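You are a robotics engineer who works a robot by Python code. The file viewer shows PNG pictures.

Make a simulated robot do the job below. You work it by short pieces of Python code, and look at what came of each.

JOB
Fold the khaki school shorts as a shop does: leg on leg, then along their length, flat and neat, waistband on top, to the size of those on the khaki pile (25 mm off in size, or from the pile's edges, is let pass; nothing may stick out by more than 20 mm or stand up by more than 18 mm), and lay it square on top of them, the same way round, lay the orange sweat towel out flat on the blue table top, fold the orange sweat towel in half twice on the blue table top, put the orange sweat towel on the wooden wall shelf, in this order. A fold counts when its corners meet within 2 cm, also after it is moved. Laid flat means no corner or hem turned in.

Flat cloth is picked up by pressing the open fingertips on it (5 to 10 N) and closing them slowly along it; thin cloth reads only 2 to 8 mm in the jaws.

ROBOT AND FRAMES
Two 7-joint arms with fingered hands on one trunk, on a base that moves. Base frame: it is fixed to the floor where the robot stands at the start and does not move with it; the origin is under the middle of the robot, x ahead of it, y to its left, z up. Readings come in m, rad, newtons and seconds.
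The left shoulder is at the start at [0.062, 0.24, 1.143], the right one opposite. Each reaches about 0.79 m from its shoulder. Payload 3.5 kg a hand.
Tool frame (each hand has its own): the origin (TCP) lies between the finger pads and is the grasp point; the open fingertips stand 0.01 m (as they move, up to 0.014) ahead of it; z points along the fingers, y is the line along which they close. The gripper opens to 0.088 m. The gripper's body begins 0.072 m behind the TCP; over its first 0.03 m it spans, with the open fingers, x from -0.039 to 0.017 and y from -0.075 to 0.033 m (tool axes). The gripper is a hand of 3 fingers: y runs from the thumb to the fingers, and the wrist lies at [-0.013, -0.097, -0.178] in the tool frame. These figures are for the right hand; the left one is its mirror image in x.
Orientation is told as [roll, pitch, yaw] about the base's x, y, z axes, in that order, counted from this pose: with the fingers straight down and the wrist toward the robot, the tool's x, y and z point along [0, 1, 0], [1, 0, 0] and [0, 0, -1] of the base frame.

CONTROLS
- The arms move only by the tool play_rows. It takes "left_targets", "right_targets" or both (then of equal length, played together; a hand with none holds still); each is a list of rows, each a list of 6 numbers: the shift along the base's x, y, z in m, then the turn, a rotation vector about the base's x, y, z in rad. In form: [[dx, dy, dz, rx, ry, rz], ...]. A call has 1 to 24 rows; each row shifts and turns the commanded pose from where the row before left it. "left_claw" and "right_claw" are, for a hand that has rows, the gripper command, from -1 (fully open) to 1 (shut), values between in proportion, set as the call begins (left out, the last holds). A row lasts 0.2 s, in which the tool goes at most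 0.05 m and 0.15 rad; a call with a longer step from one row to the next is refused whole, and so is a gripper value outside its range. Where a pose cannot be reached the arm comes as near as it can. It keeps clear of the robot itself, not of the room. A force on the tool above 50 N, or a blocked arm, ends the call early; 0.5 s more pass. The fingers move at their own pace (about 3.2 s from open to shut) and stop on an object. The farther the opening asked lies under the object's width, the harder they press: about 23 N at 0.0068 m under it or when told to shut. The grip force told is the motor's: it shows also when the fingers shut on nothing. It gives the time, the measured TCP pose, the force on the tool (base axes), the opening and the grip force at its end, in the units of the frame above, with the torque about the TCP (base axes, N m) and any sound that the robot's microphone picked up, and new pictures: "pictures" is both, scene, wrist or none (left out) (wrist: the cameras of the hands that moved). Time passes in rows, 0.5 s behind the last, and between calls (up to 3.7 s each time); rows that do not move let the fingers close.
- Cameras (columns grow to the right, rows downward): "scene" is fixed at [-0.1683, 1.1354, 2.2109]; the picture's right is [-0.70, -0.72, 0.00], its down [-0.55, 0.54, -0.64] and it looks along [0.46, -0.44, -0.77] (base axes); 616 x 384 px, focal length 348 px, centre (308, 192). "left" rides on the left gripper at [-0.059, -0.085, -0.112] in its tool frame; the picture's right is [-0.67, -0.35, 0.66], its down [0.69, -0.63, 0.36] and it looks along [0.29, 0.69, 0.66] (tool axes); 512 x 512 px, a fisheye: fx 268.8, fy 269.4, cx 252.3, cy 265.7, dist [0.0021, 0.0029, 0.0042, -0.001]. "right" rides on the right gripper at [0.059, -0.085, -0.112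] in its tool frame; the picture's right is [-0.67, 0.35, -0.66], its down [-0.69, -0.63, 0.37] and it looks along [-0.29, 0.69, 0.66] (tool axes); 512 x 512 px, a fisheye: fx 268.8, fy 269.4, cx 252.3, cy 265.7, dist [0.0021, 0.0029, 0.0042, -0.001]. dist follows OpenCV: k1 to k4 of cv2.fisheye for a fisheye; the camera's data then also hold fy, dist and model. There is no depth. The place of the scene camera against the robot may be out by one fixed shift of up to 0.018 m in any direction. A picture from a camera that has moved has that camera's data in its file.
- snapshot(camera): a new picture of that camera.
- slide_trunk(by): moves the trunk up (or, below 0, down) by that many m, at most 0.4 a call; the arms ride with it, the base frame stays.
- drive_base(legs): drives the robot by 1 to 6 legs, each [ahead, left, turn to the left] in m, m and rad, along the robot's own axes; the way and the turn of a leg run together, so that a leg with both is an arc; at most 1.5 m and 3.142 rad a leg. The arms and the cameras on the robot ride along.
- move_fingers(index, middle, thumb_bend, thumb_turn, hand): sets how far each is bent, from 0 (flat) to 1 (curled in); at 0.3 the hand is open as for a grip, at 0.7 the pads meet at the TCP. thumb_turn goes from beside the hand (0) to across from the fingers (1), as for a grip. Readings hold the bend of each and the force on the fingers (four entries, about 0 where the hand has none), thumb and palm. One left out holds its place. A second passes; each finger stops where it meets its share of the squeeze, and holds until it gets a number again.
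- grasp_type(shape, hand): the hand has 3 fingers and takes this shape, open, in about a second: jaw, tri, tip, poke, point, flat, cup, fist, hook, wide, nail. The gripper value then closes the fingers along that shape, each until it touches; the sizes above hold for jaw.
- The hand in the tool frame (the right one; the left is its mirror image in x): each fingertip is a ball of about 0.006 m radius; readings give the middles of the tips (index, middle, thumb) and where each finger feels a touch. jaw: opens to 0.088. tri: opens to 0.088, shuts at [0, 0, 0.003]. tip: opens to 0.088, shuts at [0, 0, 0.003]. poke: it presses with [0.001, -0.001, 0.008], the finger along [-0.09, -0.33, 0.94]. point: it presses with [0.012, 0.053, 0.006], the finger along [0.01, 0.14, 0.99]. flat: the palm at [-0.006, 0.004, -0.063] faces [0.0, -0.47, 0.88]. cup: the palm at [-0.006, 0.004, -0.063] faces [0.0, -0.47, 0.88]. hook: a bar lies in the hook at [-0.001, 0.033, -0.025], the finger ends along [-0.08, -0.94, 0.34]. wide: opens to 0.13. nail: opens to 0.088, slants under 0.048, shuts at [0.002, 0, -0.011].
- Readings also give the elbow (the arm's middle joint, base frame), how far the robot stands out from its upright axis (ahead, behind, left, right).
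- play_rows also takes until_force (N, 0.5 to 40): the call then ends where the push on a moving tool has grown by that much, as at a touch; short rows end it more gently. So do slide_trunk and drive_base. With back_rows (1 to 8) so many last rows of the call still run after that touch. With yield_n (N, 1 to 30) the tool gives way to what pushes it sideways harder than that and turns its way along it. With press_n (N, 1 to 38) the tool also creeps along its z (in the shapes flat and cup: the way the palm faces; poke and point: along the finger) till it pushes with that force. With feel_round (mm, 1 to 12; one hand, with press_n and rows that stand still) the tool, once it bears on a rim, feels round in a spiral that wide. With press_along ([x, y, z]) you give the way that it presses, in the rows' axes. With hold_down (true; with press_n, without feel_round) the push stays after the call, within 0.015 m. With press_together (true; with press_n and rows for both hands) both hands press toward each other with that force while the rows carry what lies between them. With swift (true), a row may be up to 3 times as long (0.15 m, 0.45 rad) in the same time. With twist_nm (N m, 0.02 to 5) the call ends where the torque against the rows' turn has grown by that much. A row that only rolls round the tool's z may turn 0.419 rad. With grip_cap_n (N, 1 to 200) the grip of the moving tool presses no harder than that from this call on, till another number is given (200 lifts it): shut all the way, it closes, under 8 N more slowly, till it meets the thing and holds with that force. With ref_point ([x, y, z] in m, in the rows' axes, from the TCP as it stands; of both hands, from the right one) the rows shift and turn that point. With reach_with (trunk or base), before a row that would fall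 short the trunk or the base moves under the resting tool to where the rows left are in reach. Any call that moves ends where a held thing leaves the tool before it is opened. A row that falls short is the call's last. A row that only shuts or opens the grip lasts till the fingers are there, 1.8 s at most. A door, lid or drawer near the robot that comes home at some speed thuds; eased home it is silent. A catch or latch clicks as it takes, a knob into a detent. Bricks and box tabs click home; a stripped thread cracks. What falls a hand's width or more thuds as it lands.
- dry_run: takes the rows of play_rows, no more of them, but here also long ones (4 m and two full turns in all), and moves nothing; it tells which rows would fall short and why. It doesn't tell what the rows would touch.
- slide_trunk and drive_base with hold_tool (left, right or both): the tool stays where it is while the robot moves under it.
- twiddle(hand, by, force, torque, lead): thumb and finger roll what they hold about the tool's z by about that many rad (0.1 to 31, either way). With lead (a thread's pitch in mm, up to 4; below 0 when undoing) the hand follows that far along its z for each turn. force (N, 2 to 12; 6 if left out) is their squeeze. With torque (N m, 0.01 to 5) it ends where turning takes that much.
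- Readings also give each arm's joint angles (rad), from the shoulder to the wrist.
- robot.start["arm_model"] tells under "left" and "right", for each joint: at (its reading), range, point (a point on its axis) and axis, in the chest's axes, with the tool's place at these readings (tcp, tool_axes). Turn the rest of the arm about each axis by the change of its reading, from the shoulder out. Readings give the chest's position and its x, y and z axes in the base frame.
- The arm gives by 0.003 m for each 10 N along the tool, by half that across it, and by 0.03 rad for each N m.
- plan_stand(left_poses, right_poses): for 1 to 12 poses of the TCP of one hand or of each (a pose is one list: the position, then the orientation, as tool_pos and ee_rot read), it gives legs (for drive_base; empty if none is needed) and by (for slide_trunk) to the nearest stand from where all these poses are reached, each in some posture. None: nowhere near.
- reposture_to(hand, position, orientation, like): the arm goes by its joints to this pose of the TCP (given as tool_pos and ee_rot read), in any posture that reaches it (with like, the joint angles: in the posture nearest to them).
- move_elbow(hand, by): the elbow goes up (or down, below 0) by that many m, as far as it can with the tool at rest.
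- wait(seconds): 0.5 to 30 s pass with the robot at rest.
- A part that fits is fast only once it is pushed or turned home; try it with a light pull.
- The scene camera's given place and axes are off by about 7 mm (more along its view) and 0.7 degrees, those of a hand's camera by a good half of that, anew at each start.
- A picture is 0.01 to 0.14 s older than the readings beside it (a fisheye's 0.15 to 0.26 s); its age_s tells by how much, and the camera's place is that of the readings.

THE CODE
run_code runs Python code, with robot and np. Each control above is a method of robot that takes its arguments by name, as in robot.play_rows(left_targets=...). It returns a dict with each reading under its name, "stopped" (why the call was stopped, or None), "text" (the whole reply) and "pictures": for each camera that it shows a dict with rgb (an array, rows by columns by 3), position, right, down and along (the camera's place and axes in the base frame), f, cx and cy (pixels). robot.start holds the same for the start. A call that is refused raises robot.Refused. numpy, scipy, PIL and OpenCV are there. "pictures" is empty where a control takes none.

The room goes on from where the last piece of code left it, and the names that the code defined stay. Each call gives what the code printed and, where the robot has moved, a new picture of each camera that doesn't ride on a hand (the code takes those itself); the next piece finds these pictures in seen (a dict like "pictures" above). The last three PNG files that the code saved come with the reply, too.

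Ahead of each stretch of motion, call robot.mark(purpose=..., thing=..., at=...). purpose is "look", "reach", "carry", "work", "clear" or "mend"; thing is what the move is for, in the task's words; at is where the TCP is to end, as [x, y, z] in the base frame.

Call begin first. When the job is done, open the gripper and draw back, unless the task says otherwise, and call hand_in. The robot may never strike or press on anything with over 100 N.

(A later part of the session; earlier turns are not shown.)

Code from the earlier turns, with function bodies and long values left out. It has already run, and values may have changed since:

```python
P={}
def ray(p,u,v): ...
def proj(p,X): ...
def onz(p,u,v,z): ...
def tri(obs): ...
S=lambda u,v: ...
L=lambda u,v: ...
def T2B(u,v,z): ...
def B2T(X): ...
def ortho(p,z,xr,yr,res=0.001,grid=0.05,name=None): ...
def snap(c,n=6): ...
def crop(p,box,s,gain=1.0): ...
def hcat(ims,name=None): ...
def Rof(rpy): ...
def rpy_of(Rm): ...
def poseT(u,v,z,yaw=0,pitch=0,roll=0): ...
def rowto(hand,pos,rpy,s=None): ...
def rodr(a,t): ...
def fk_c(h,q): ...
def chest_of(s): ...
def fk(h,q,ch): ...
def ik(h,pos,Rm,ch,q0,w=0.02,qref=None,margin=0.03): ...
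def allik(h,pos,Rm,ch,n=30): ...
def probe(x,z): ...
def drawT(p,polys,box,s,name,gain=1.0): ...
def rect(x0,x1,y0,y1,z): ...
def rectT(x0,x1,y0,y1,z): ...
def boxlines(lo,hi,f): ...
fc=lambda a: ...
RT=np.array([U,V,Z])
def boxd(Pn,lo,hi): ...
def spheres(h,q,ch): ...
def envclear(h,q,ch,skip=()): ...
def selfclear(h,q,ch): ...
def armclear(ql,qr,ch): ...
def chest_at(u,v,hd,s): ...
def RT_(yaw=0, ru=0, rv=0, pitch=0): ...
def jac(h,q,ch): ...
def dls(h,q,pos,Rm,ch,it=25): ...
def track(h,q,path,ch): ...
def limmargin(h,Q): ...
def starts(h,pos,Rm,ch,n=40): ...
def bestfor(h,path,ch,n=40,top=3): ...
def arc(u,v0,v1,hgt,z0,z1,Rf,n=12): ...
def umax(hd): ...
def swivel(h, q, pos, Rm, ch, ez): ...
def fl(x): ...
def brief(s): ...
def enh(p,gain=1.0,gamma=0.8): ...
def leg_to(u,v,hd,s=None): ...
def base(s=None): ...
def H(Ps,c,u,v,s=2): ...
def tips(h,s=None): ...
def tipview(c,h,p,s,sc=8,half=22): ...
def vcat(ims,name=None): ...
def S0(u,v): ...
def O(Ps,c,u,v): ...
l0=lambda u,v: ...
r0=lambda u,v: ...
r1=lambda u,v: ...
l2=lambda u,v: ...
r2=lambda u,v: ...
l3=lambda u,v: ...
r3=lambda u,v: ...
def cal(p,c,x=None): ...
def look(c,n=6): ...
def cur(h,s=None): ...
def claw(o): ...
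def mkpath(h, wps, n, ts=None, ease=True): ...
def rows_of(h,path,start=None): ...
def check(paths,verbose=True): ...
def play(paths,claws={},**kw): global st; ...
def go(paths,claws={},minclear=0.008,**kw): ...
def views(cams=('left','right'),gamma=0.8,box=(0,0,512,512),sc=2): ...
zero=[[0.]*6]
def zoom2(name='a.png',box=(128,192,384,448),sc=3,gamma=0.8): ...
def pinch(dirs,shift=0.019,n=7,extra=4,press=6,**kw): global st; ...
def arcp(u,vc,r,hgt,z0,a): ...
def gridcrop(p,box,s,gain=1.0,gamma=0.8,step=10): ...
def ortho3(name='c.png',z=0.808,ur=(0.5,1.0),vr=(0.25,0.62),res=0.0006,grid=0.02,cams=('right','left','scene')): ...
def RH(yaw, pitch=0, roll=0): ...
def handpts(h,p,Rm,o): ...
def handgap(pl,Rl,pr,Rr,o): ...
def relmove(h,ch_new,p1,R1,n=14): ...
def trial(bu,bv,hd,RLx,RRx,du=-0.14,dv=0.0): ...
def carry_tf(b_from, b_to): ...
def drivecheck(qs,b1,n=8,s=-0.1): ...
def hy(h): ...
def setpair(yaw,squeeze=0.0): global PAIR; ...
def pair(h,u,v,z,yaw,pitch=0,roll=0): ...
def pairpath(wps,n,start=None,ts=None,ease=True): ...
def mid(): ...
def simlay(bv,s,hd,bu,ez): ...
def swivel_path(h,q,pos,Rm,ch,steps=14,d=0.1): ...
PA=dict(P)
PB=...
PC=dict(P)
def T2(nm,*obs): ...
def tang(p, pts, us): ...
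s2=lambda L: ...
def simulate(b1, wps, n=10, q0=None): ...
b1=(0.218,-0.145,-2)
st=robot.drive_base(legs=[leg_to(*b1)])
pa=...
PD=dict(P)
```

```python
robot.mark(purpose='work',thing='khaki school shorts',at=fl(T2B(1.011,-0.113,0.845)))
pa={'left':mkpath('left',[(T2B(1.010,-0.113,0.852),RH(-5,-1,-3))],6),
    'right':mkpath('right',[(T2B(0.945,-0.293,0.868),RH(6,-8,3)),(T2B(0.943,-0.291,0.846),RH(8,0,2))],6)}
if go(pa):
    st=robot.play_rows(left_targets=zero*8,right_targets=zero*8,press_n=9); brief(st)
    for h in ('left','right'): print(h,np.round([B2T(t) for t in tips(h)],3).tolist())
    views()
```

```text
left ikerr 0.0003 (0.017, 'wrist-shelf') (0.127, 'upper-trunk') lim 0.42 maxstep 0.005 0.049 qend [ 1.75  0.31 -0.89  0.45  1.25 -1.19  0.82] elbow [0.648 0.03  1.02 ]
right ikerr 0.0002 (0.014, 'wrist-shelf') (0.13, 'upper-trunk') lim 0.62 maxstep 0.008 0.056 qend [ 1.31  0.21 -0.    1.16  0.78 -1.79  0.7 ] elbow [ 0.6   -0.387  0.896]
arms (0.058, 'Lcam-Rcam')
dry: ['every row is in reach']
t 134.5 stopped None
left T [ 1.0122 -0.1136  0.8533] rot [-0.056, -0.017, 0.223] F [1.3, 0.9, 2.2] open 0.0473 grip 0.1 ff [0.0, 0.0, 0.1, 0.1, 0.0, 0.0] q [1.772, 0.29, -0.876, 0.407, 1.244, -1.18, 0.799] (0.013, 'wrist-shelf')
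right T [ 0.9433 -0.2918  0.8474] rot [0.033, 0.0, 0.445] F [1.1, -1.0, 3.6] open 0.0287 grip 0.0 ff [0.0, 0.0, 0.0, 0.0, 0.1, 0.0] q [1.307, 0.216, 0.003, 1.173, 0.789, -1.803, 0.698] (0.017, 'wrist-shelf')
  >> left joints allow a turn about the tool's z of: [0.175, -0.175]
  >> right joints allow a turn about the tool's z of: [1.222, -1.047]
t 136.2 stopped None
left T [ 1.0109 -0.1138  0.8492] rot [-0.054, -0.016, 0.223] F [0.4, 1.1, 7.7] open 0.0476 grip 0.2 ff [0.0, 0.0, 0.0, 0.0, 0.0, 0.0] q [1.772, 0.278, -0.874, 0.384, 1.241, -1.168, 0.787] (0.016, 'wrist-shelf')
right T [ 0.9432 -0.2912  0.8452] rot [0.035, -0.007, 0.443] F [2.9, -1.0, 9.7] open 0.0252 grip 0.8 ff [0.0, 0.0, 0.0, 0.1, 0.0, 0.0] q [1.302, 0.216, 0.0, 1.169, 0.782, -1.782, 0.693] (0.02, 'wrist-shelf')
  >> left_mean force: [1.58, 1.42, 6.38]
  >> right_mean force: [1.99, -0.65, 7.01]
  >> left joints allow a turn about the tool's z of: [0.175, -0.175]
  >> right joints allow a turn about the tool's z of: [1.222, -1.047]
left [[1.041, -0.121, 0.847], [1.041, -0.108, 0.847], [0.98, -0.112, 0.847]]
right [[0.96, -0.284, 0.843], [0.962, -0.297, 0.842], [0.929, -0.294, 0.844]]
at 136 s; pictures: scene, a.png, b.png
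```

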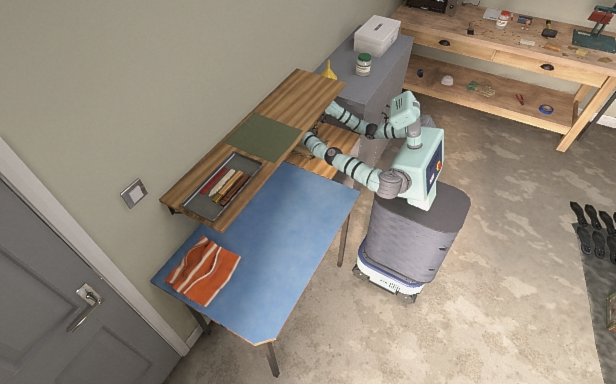

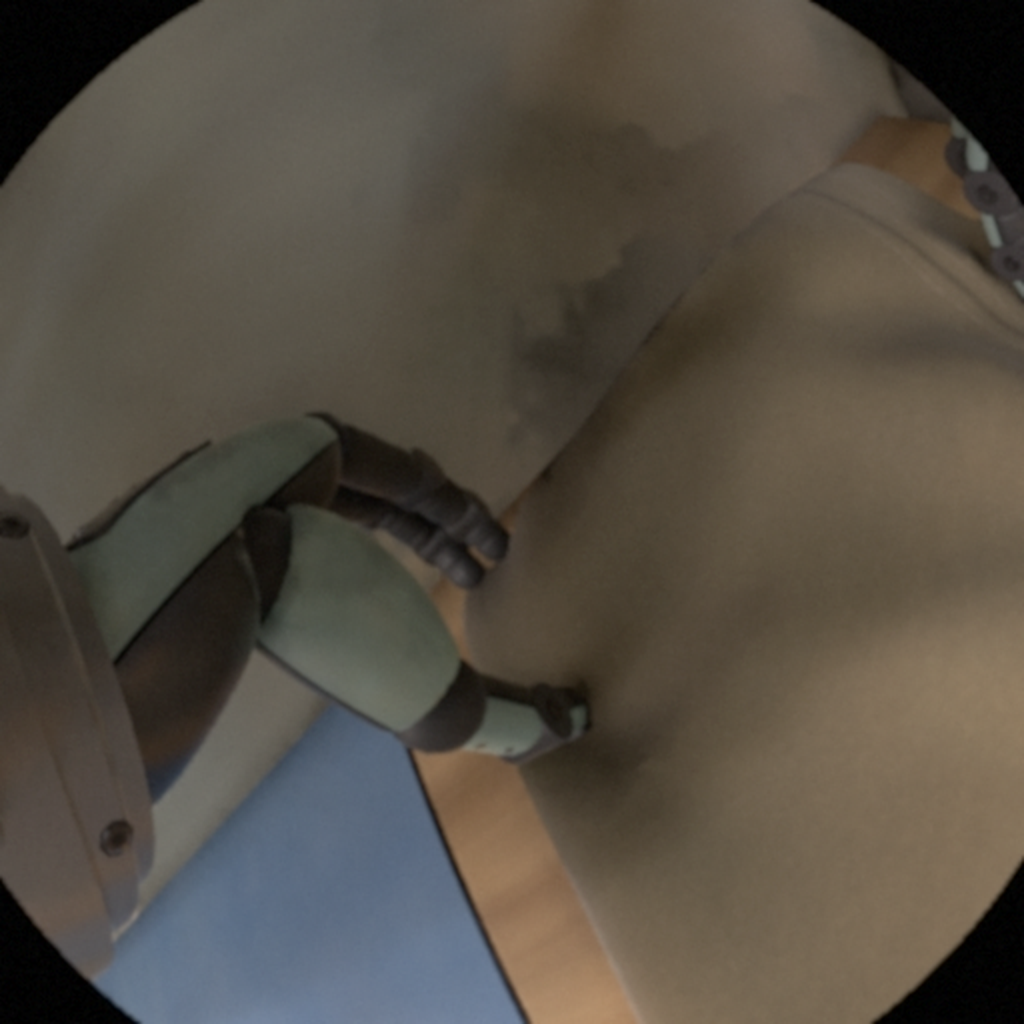

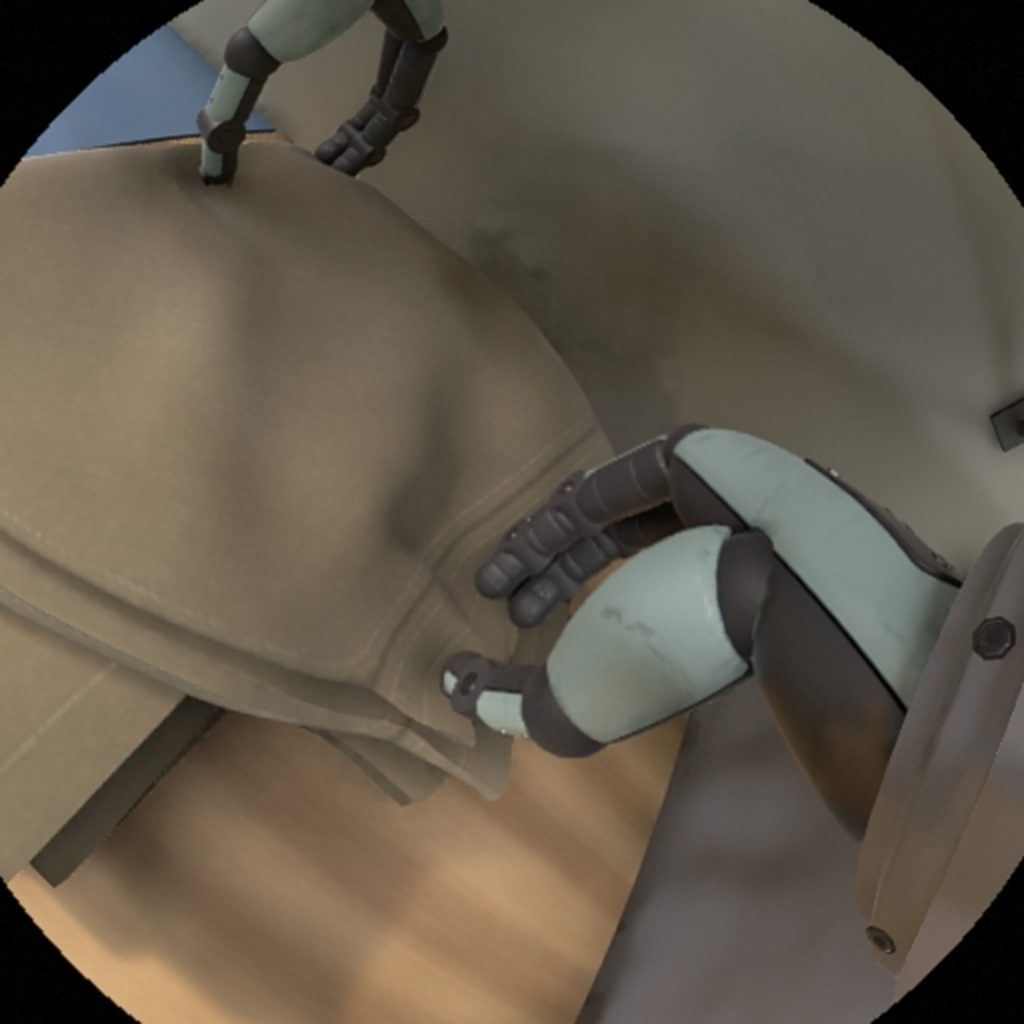

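```python
d=-hy('right')*0.007
st=robot.play_rows(right_targets=[fl(d/3)+[0,0,0]]*3+zero,right_claw=claw(0.04),press_n=6); brief(st)
print(np.round([B2T(t) for t in tips('right')],3).tolist())
P['right']=look('right',4); crop(enh(P['right'],1.1),(100,220,330,450),4).save('c.png')
robot.mark(purpose='clear',thing='khaki school shorts',at=fl(T2B(1.005,-0.113,0.88)))
pl=B2T(cur('left')[0]); pr=B2T(cur('right')[0])
pa={'left':mkpath('left',[(T2B(pl[0],pl[1],0.862),RH(-5,-5,-3)),(T2B(1.003,-0.113,0.884),RH(-5,-17,-5))],6),
    'right':mkpath('right',[(T2B(pr[0],pr[1],0.860),RH(8,-4,2)),(T2B(0.942,-0.293,0.884),RH(5,-16,3))],6)}
go(pa); views(); PE=dict(P)
```

```text
t 137.5 stopped None
left T [ 1.0112 -0.1139  0.8495] rot [-0.054, -0.016, 0.223] F [0.6, 0.9, 8.0] open 0.0487 grip 0.1 ff [0.1, 0.0, 0.0, 0.1, 0.0, 0.0] q [1.772, 0.278, -0.874, 0.384, 1.241, -1.168, 0.787] (0.016, 'wrist-shelf')
right T [ 0.9365 -0.2918  0.8458] rot [0.033, -0.007, 0.445] F [3.0, 0.5, 8.6] open 0.0371 grip 0.0 ff [0.1, 0.0, 0.0, 0.0, 0.0, 0.0] q [1.281, 0.209, 0.007, 1.216, 0.791, -1.822, 0.709] (0.019, 'wrist-shelf')
  >> right joints allow a turn about the tool's z of: [1.396, -1.047]
[[0.961, -0.284, 0.844], [0.963, -0.297, 0.843], [0.914, -0.295, 0.844]]
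left ikerr 0.0002 (0.014, 'wrist-shelf') (0.128, 'upper-trunk') lim 0.44 maxstep 0.008 0.063 qend [ 1.6   0.55 -0.94  1.05  0.96 -1.14  1.2 ] elbow [0.645 0.114 0.993]
right ikerr 0.0003 (0.013, 'wrist-shelf') (0.129, 'upper-trunk') lim 0.61 maxstep 0.008 0.064 qend [ 1.18  0.23 -0.03  1.45  0.65 -1.63  0.72] elbow [ 0.579 -0.402  0.863]
arms (0.061, 'Lcam-Rcam')
dry: ['every row is in reach']
t 141.0 stopped None
left T [ 1.0012 -0.1118  0.8815] rot [-0.082, -0.298, 0.209] F [0.1, -0.6, 1.4] open 0.0484 grip 0.2 ff [0.1, 0.0, 0.0, 0.0, 0.1, 0.1] q [1.583, 0.557, -0.929, 1.091, 0.948, -1.161, 1.215] (0.02, 'wrist-shelf')
right T [ 0.9413 -0.2933  0.8797] rot [0.056, -0.274, 0.389] F [-0.9, 1.0, 0.4] open 0.0389 grip 0.2 ff [0.0, 0.0, 0.1, 0.0, 0.0, 0.0] q [1.169, 0.227, -0.026, 1.464, 0.66, -1.642, 0.728] (0.018, 'wrist-shelf')
  >> left joints allow a turn about the tool's z of: [1.047, -0.873]
  >> right joints allow a turn about the tool's z of: [1.745, -1.571]
at 141 s; pictures: scene, c.png, a.png, b.png
```

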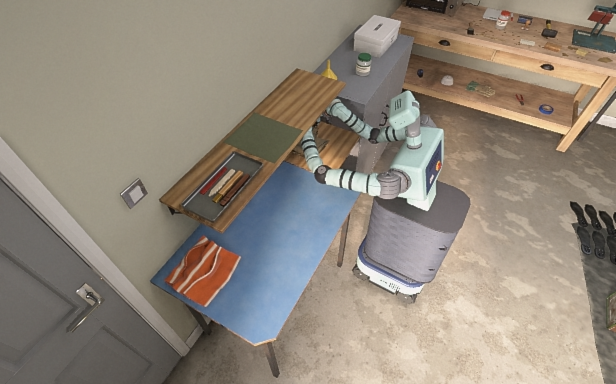

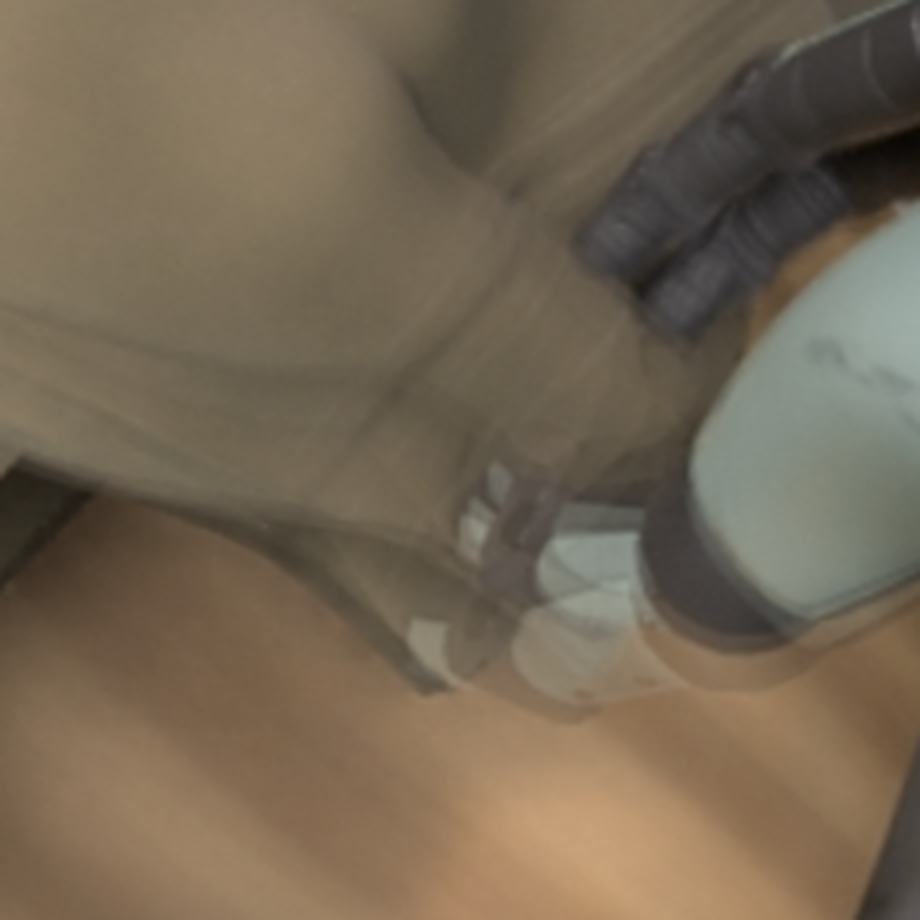

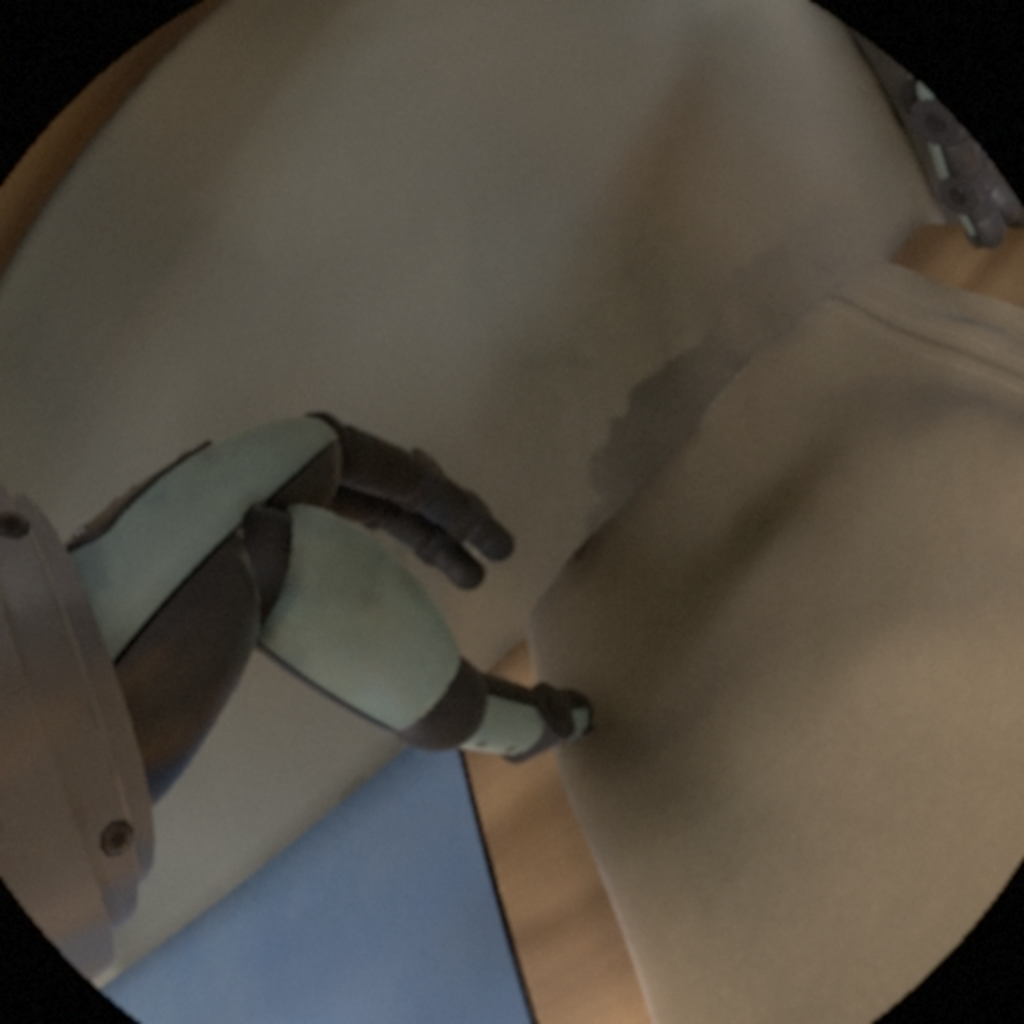

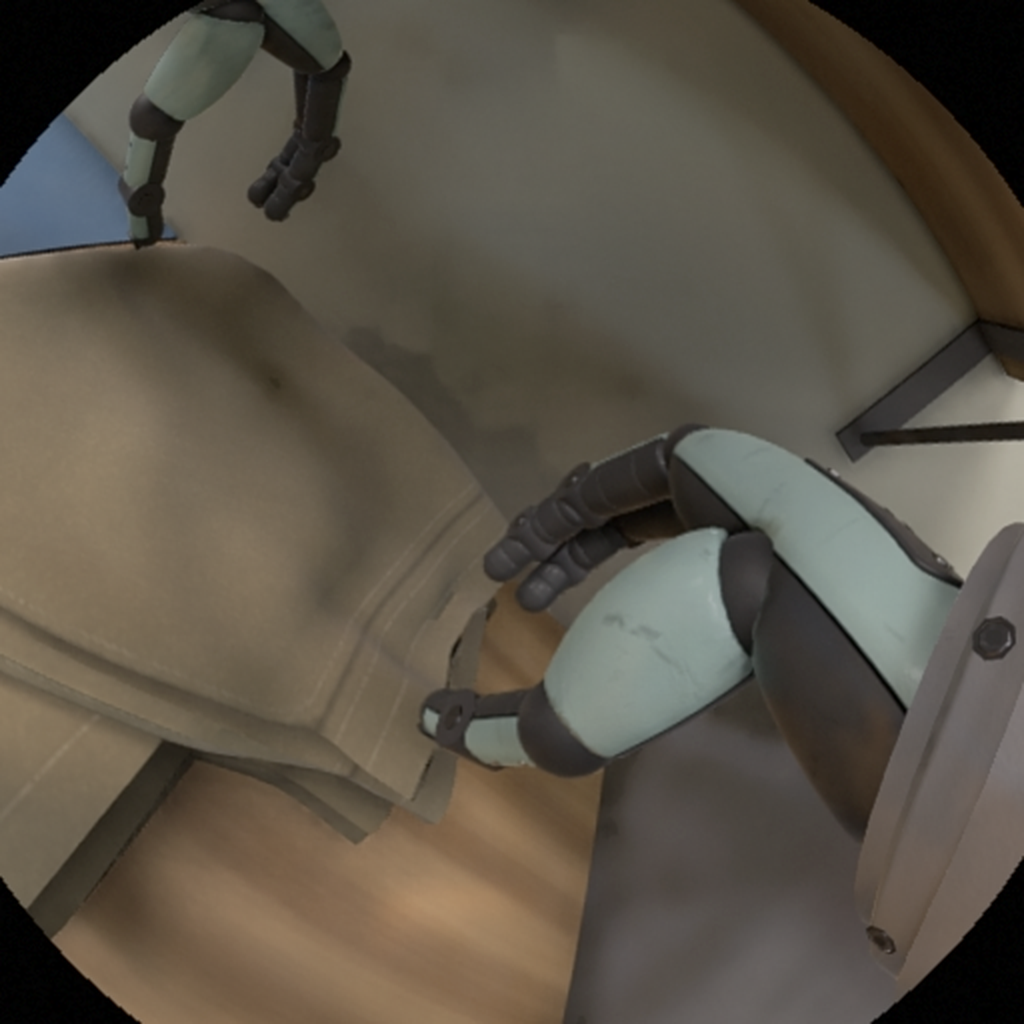

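```python
PE['left']=look('left',12); PE['right']=look('right',12)
ims=[ortho(enh(Ps[c],1.3),0.85,(0.98,1.14),(-0.34,-0.06),res=0.0003,grid=0.01) for Ps in (PD,PE) for c in ('left','right')]
vcat([hcat(ims[:2],'t.png'),hcat(ims[2:],'t.png')],'a.png')
for nm,Ps in (('A',PA),('B',PB),('C',PC),('D',PD),('E',PE)): print(nm,[np.round(B2T(Ps[c]['position']),3).tolist() for c in('left','right')])
ims=[ortho(enh(Ps[c],1.3),0.85,(0.98,1.14),(-0.34,-0.06),res=0.0003,grid=0.01) for Ps in (PA,PC) for c in ('left','right')]
vcat([hcat(ims[:2],'t.png'),hcat(ims[2:],'t.png')],'b.png')
gridcrop(PE['right'],(120,270,260,430),8,gain=1.3).save('c.png')
```

```text
A [[0.922, -0.138, 0.974], [0.919, -0.226, 0.966]]
B [[0.898, -0.138, 0.983], [0.894, -0.226, 0.975]]
C [[0.748, -0.14, 0.982], [0.744, -0.227, 0.974]]
D [[0.894, -0.15, 0.967], [0.843, -0.255, 0.967]]
E [[0.882, -0.149, 0.965], [0.831, -0.252, 0.966]]
at 141 s; pictures: t.png, b.png, c.png
```

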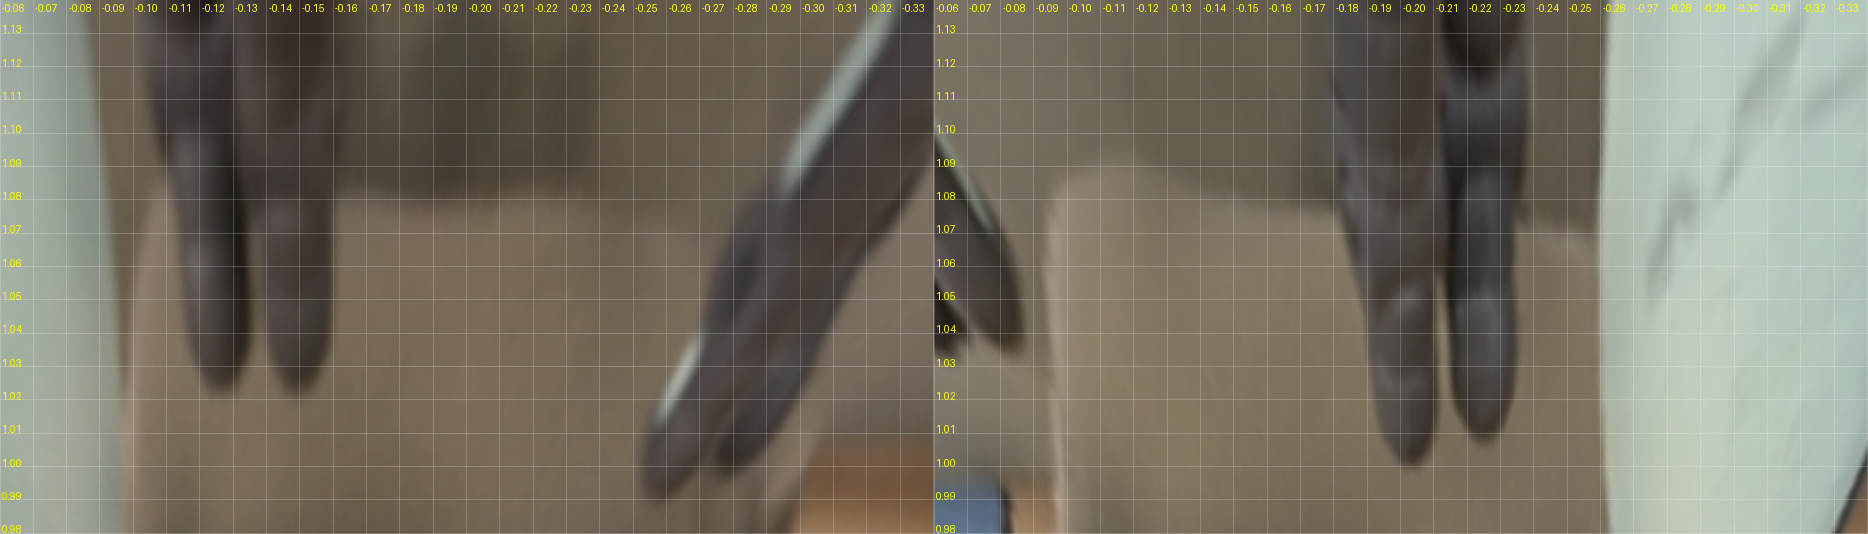

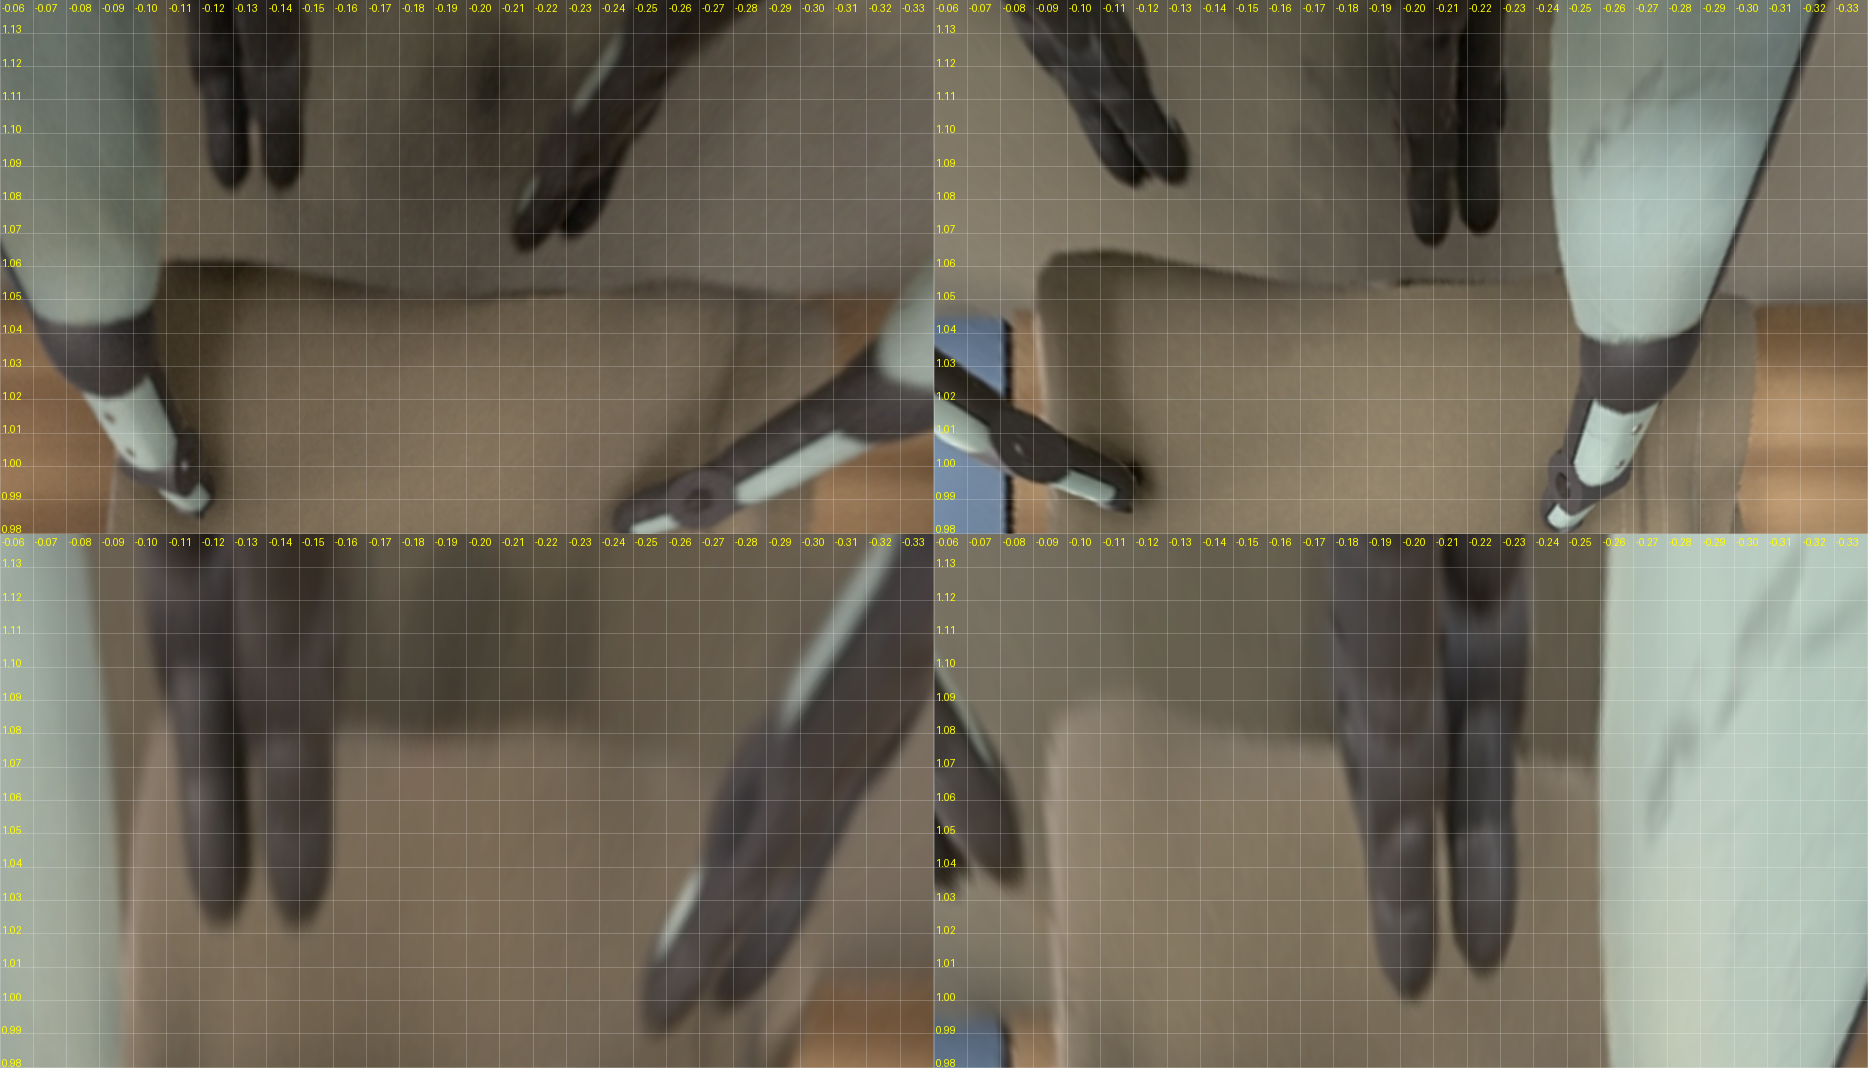

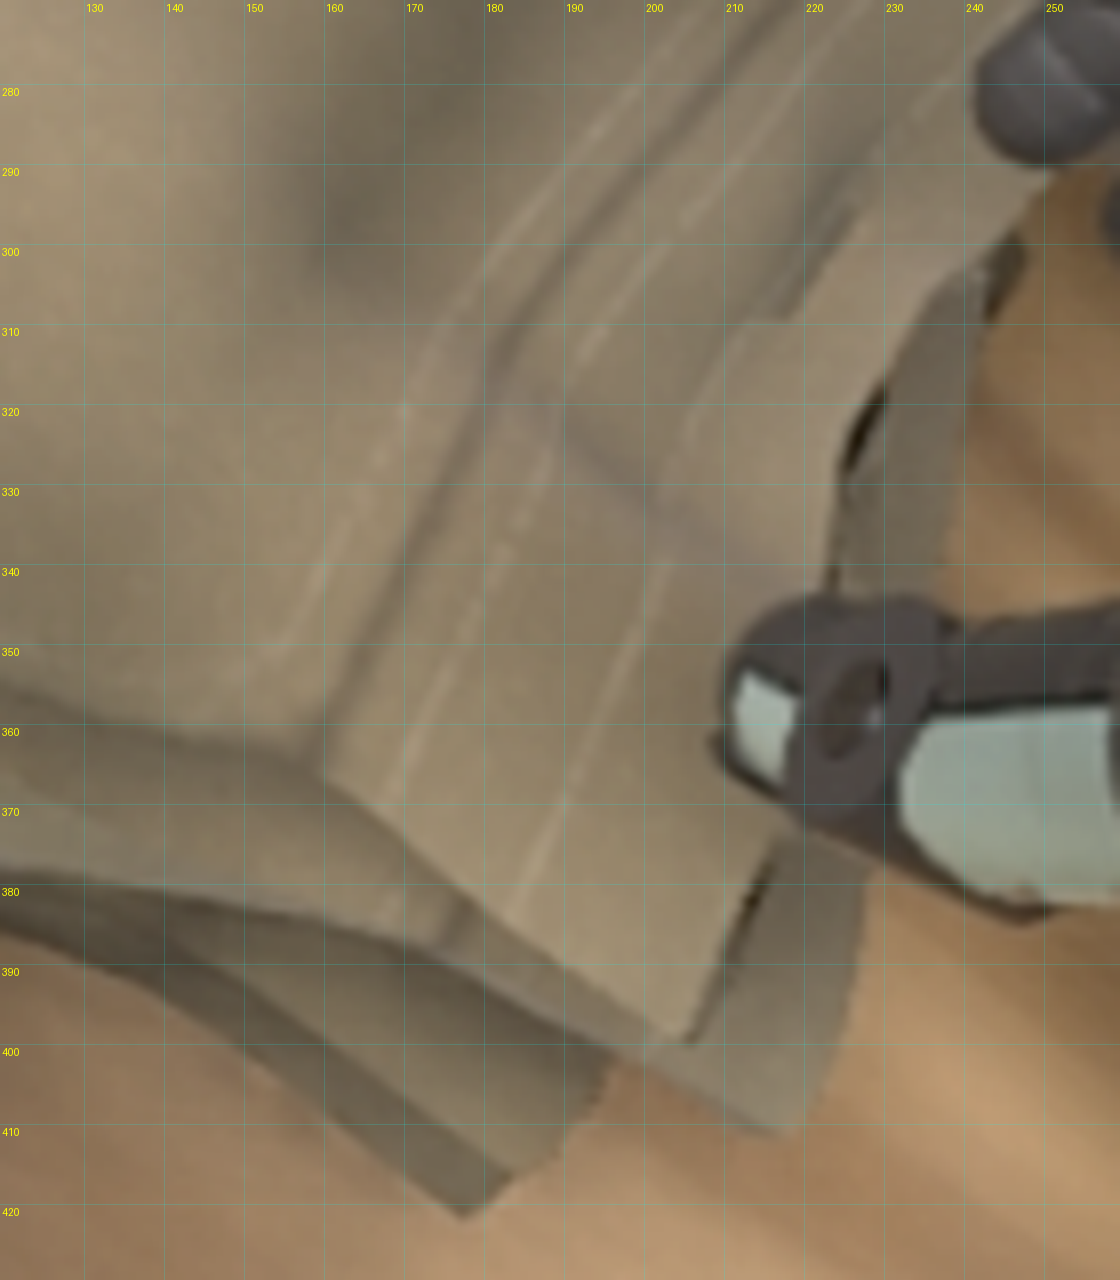

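```python
ims=[ortho(enh(Ps[c],1.3),0.85,(0.96,1.12),(-0.34,-0.06),res=0.0003,grid=0.01) for Ps in (PD,PE) for c in ('left','right')]
vcat([hcat(ims[:2],'t.png'),hcat(ims[2:],'t.png')],'a.png')
```

```text
at 141 s; pictures: t.png, a.png
```

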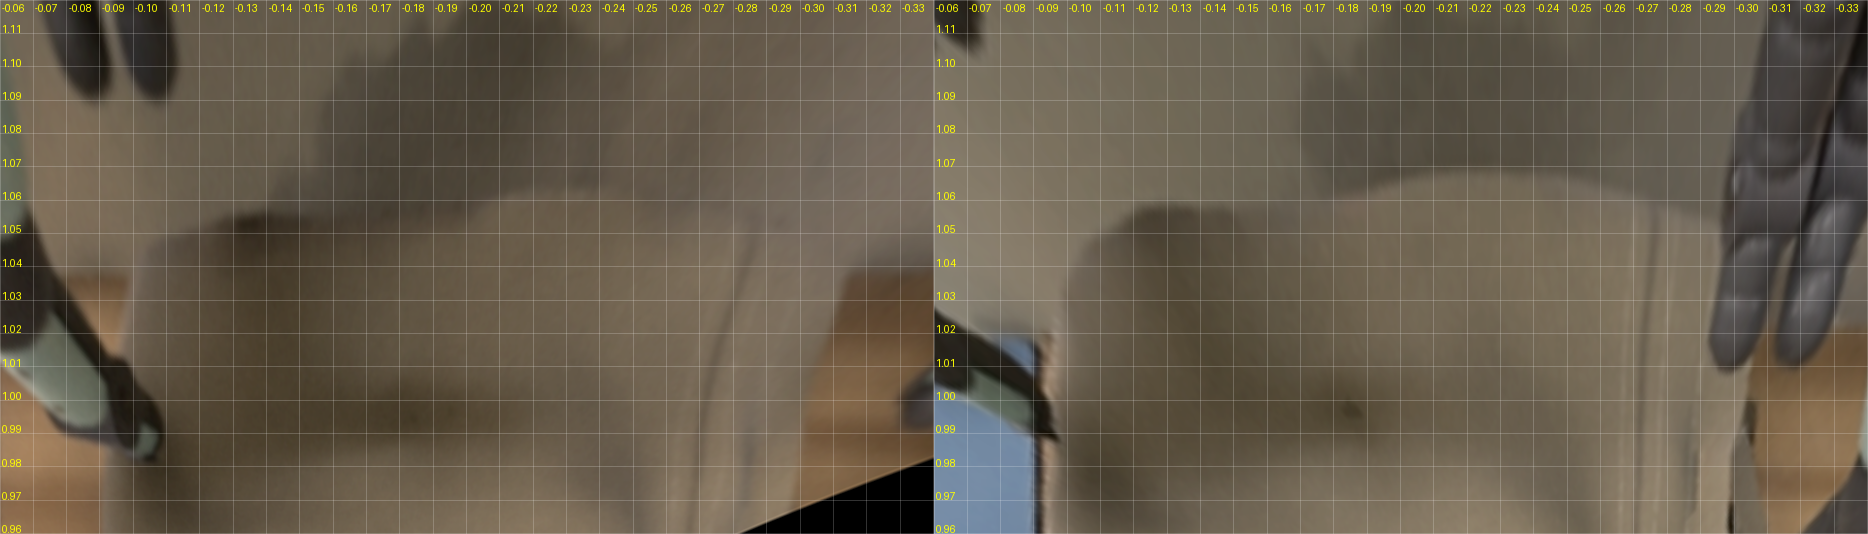

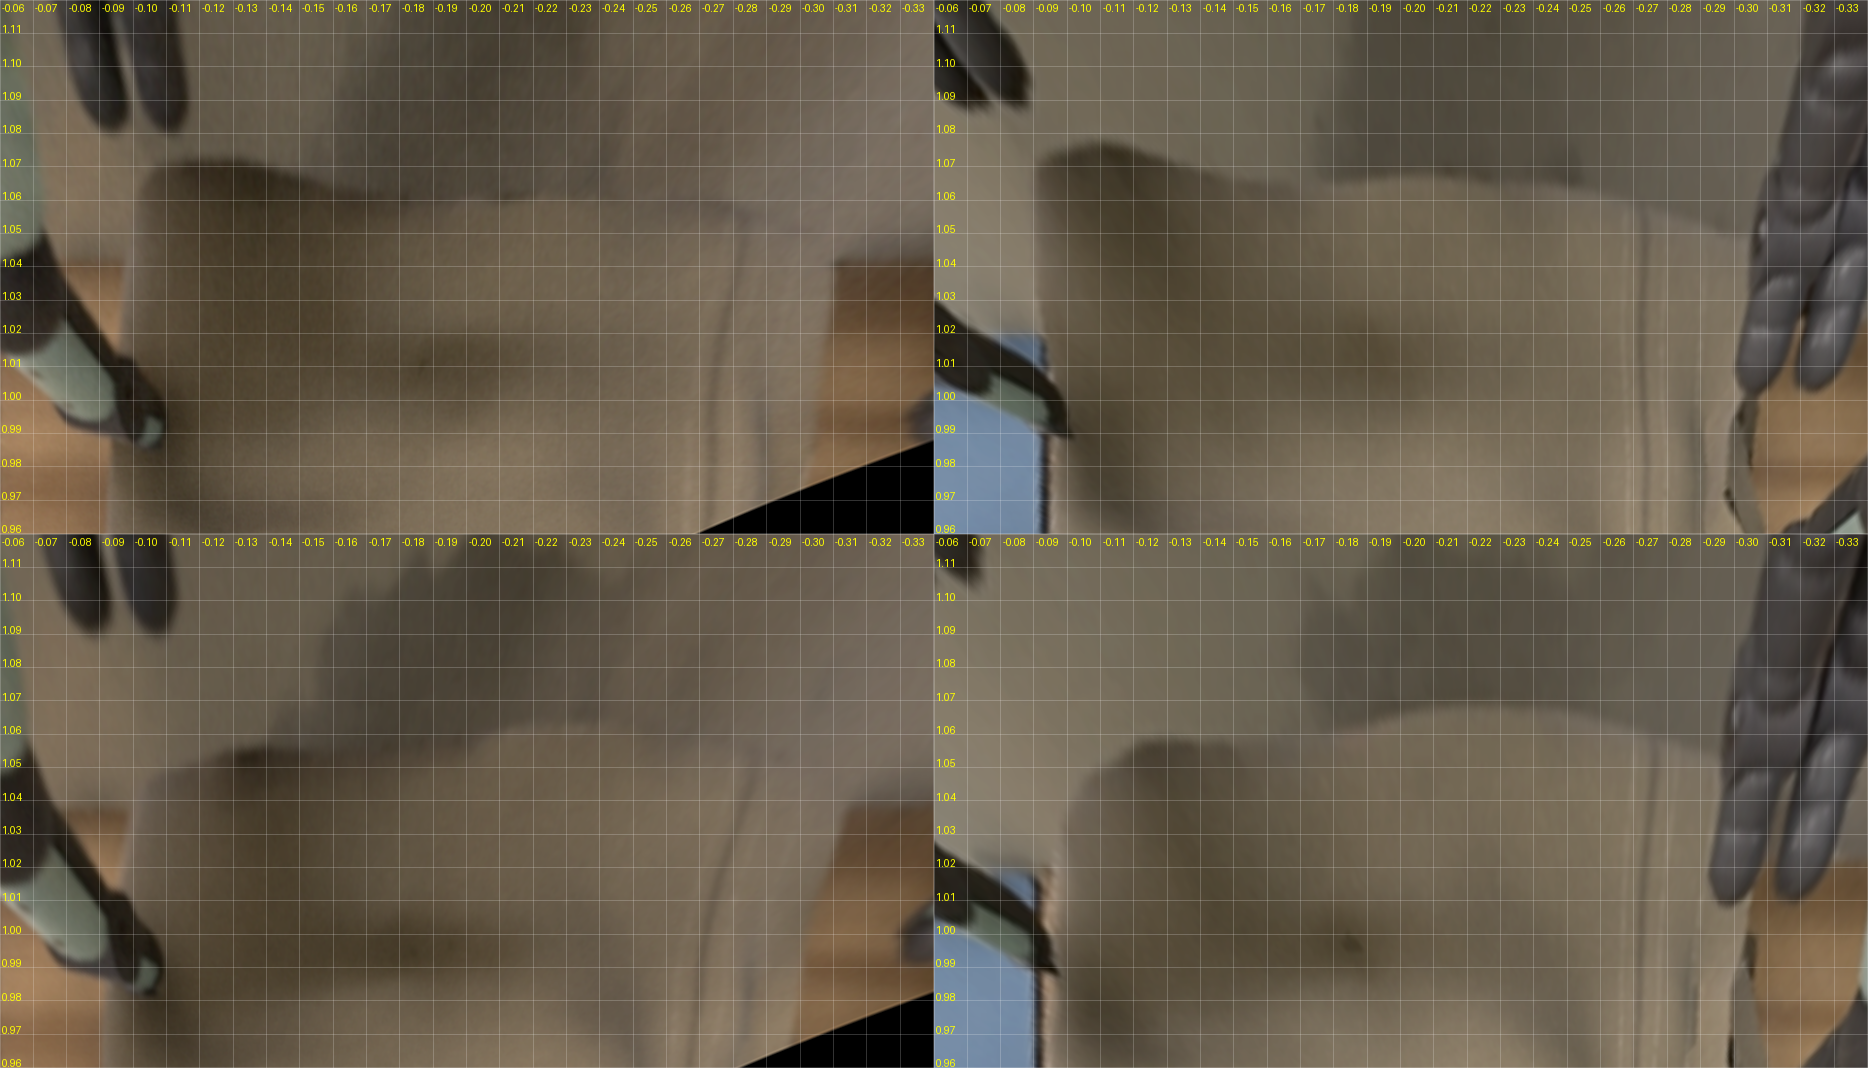

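```python
RL=RH(-16,-18,-12); RR=RH(16,-18,10)
pa={'left':mkpath('left',[(T2B(1.026,-0.152,0.884),RL)],9),
    'right':mkpath('right',[(T2B(1.026,-0.252,0.884),RR)],9)}
check(pa)
simulate(base(),{'left':[(T2B(1.026,-0.152,0.884),RL),(T2B(1.026,-0.152,0.845),RL),(T2B(1.026,-0.152,0.88),RL),(T2B(1.0,-0.09,0.885),RL),(T2B(1.0,-0.09,0.885),RL)],
  'right':[(T2B(1.026,-0.252,0.884),RR),(T2B(1.026,-0.252,0.845),RR),(T2B(1.026,-0.252,0.88),RR),(T2B(1.026,-0.203,0.88),RR),(T2B(1.026,-0.203,0.845),RR)]});
```

```text
left ikerr 0.0001 (0.023, 'wrist-shelf') (0.144, 'upper-trunk') lim 0.69 maxstep 0.007 0.037 qend [ 1.65  0.43 -0.87  0.72  1.23 -0.82  0.64] elbow [0.649 0.074 0.998]
right ikerr 0.0001 (0.012, 'wrist-brR') (0.129, 'upper-trunk') lim 0.63 maxstep 0.014 0.038 qend [ 1.49  0.26 -0.02  0.74  0.86 -1.12  0.23] elbow [ 0.623 -0.383  0.952]
arms (0.045, 'Lcam-Rcam')
dry: ['every row is in reach']
left start [ 1.    -0.113  0.885] ikerr 0.0003 (0.02, 'wrist-shelf') (0.144, 'upper-trunk') lim 0.64 qend [ 1.5   0.66 -0.84  1.09  1.22 -0.91  0.77] elbow [0.637 0.155 0.98 ]
right start [ 0.94  -0.295  0.882] ikerr 0.0002 (0.012, 'wrist-brR') (0.125, 'upper-trunk') lim 0.57 qend [ 1.51  0.17 -0.08  0.61  0.77 -0.95  0.22] elbow [ 0.621 -0.354  0.95 ]
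arms (0.03, 'Lcam-Rcam')
at 141 s; pictures: scene
```

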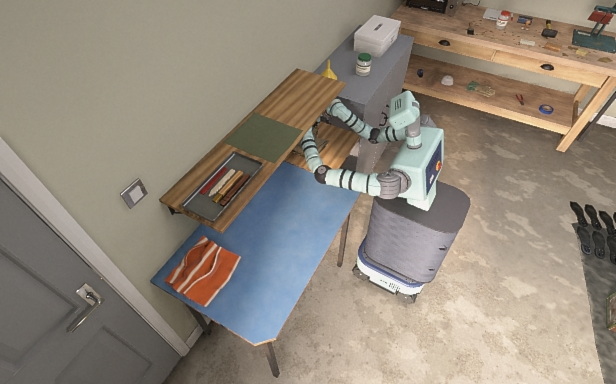

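```python
robot.mark(purpose='work',thing='khaki school shorts',at=fl(T2B(1.026,-0.252,0.852)))
pa={'left':mkpath('left',[(T2B(1.024,-0.150,0.884),RL),(T2B(1.026,-0.152,0.856),RL)],12,ts=[0.7,1]),
    'right':mkpath('right',[(T2B(1.022,-0.254,0.885),RR),(T2B(1.026,-0.252,0.856),RR)],12,ts=[0.7,1])}
if go(pa,{'left':0.006,'right':0.006}):
    st=robot.play_rows(left_targets=zero*6,right_targets=zero*6,press_n=8,press_along=[0,0,-1]); brief(st)
    for h in ('left','right'): print(h,np.round([B2T(t) for t in tips(h)],3).tolist())
    views()
```

```text
left ikerr 0.0002 (0.022, 'wrist-shelf') (0.144, 'upper-trunk') lim 0.66 maxstep 0.009 0.039 qend [ 1.61  0.4  -0.88  0.69  1.2  -0.76  0.61] elbow [0.647 0.071 0.985]
right ikerr 0.0003 (0.013, 'wrist-brR') (0.129, 'upper-trunk') lim 0.63 maxstep 0.015 0.040 qend [ 1.46  0.25 -0.04  0.72  0.85 -1.05  0.18] elbow [ 0.619 -0.383  0.94 ]
arms (0.035, 'Lcam-Rcam')
dry: ['every row is in reach']
t 144.6 stopped None
left T [ 1.0265 -0.1519  0.8558] rot [-0.213, -0.314, 0.031] F [1.0, -1.6, 1.3] open 0.0038 grip 0.1 ff [0.0, 0.0, 0.0, 0.0, 0.0, 0.0] q [1.606, 0.405, -0.86, 0.712, 1.175, -0.778, 0.635] (0.037, 'fing-wall')
right T [ 1.0266 -0.2518  0.8559] rot [0.173, -0.316, 0.583] F [0.8, 1.4, 1.2] open 0.0046 grip 0.1 ff [0.1, 0.0, 0.0, 0.0, 0.0, 0.0] q [1.447, 0.248, -0.028, 0.745, 0.841, -1.065, 0.19] (0.029, 'wrist-brR')
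  >> left joints allow a turn about the tool's z of: [0.0, -0.698]
  >> right joints allow a turn about the tool's z of: [1.047, -0.349]
t 146.3 stopped None
left T [ 1.0257 -0.152   0.8496] rot [-0.213, -0.314, 0.03] F [-0.5, 1.7, 6.6] open 0.0081 grip 5.1 ff [0.0, 0.0, 0.0, 0.1, 0.1, 0.1] q [1.599, 0.394, -0.86, 0.696, 1.171, -0.761, 0.62] (0.038, 'fing-wall')
right T [ 1.0259 -0.2515  0.8478] rot [0.173, -0.316, 0.583] F [-0.6, 0.0, 4.7] open 0.0061 grip 0.1 ff [0.1, 0.0, 0.0, 0.0, 0.0, 0.1] q [1.442, 0.243, -0.03, 0.724, 0.841, -1.037, 0.169] (0.031, 'fore-cab')
  >> left_mean force: [-0.51, 0.74, 4.34]
  >> right_mean force: [0.21, 1.06, 2.84]
  >> left joints allow a turn about the tool's z of: [0.0, -0.698]
  >> right joints allow a turn about the tool's z of: [1.047, -0.175]
left [[1.033, -0.16, 0.85], [1.038, -0.147, 0.848], [1.018, -0.15, 0.845]]
right [[1.033, -0.243, 0.848], [1.038, -0.256, 0.847], [1.018, -0.253, 0.843]]
at 146 s; pictures: scene, a.png, b.png
```

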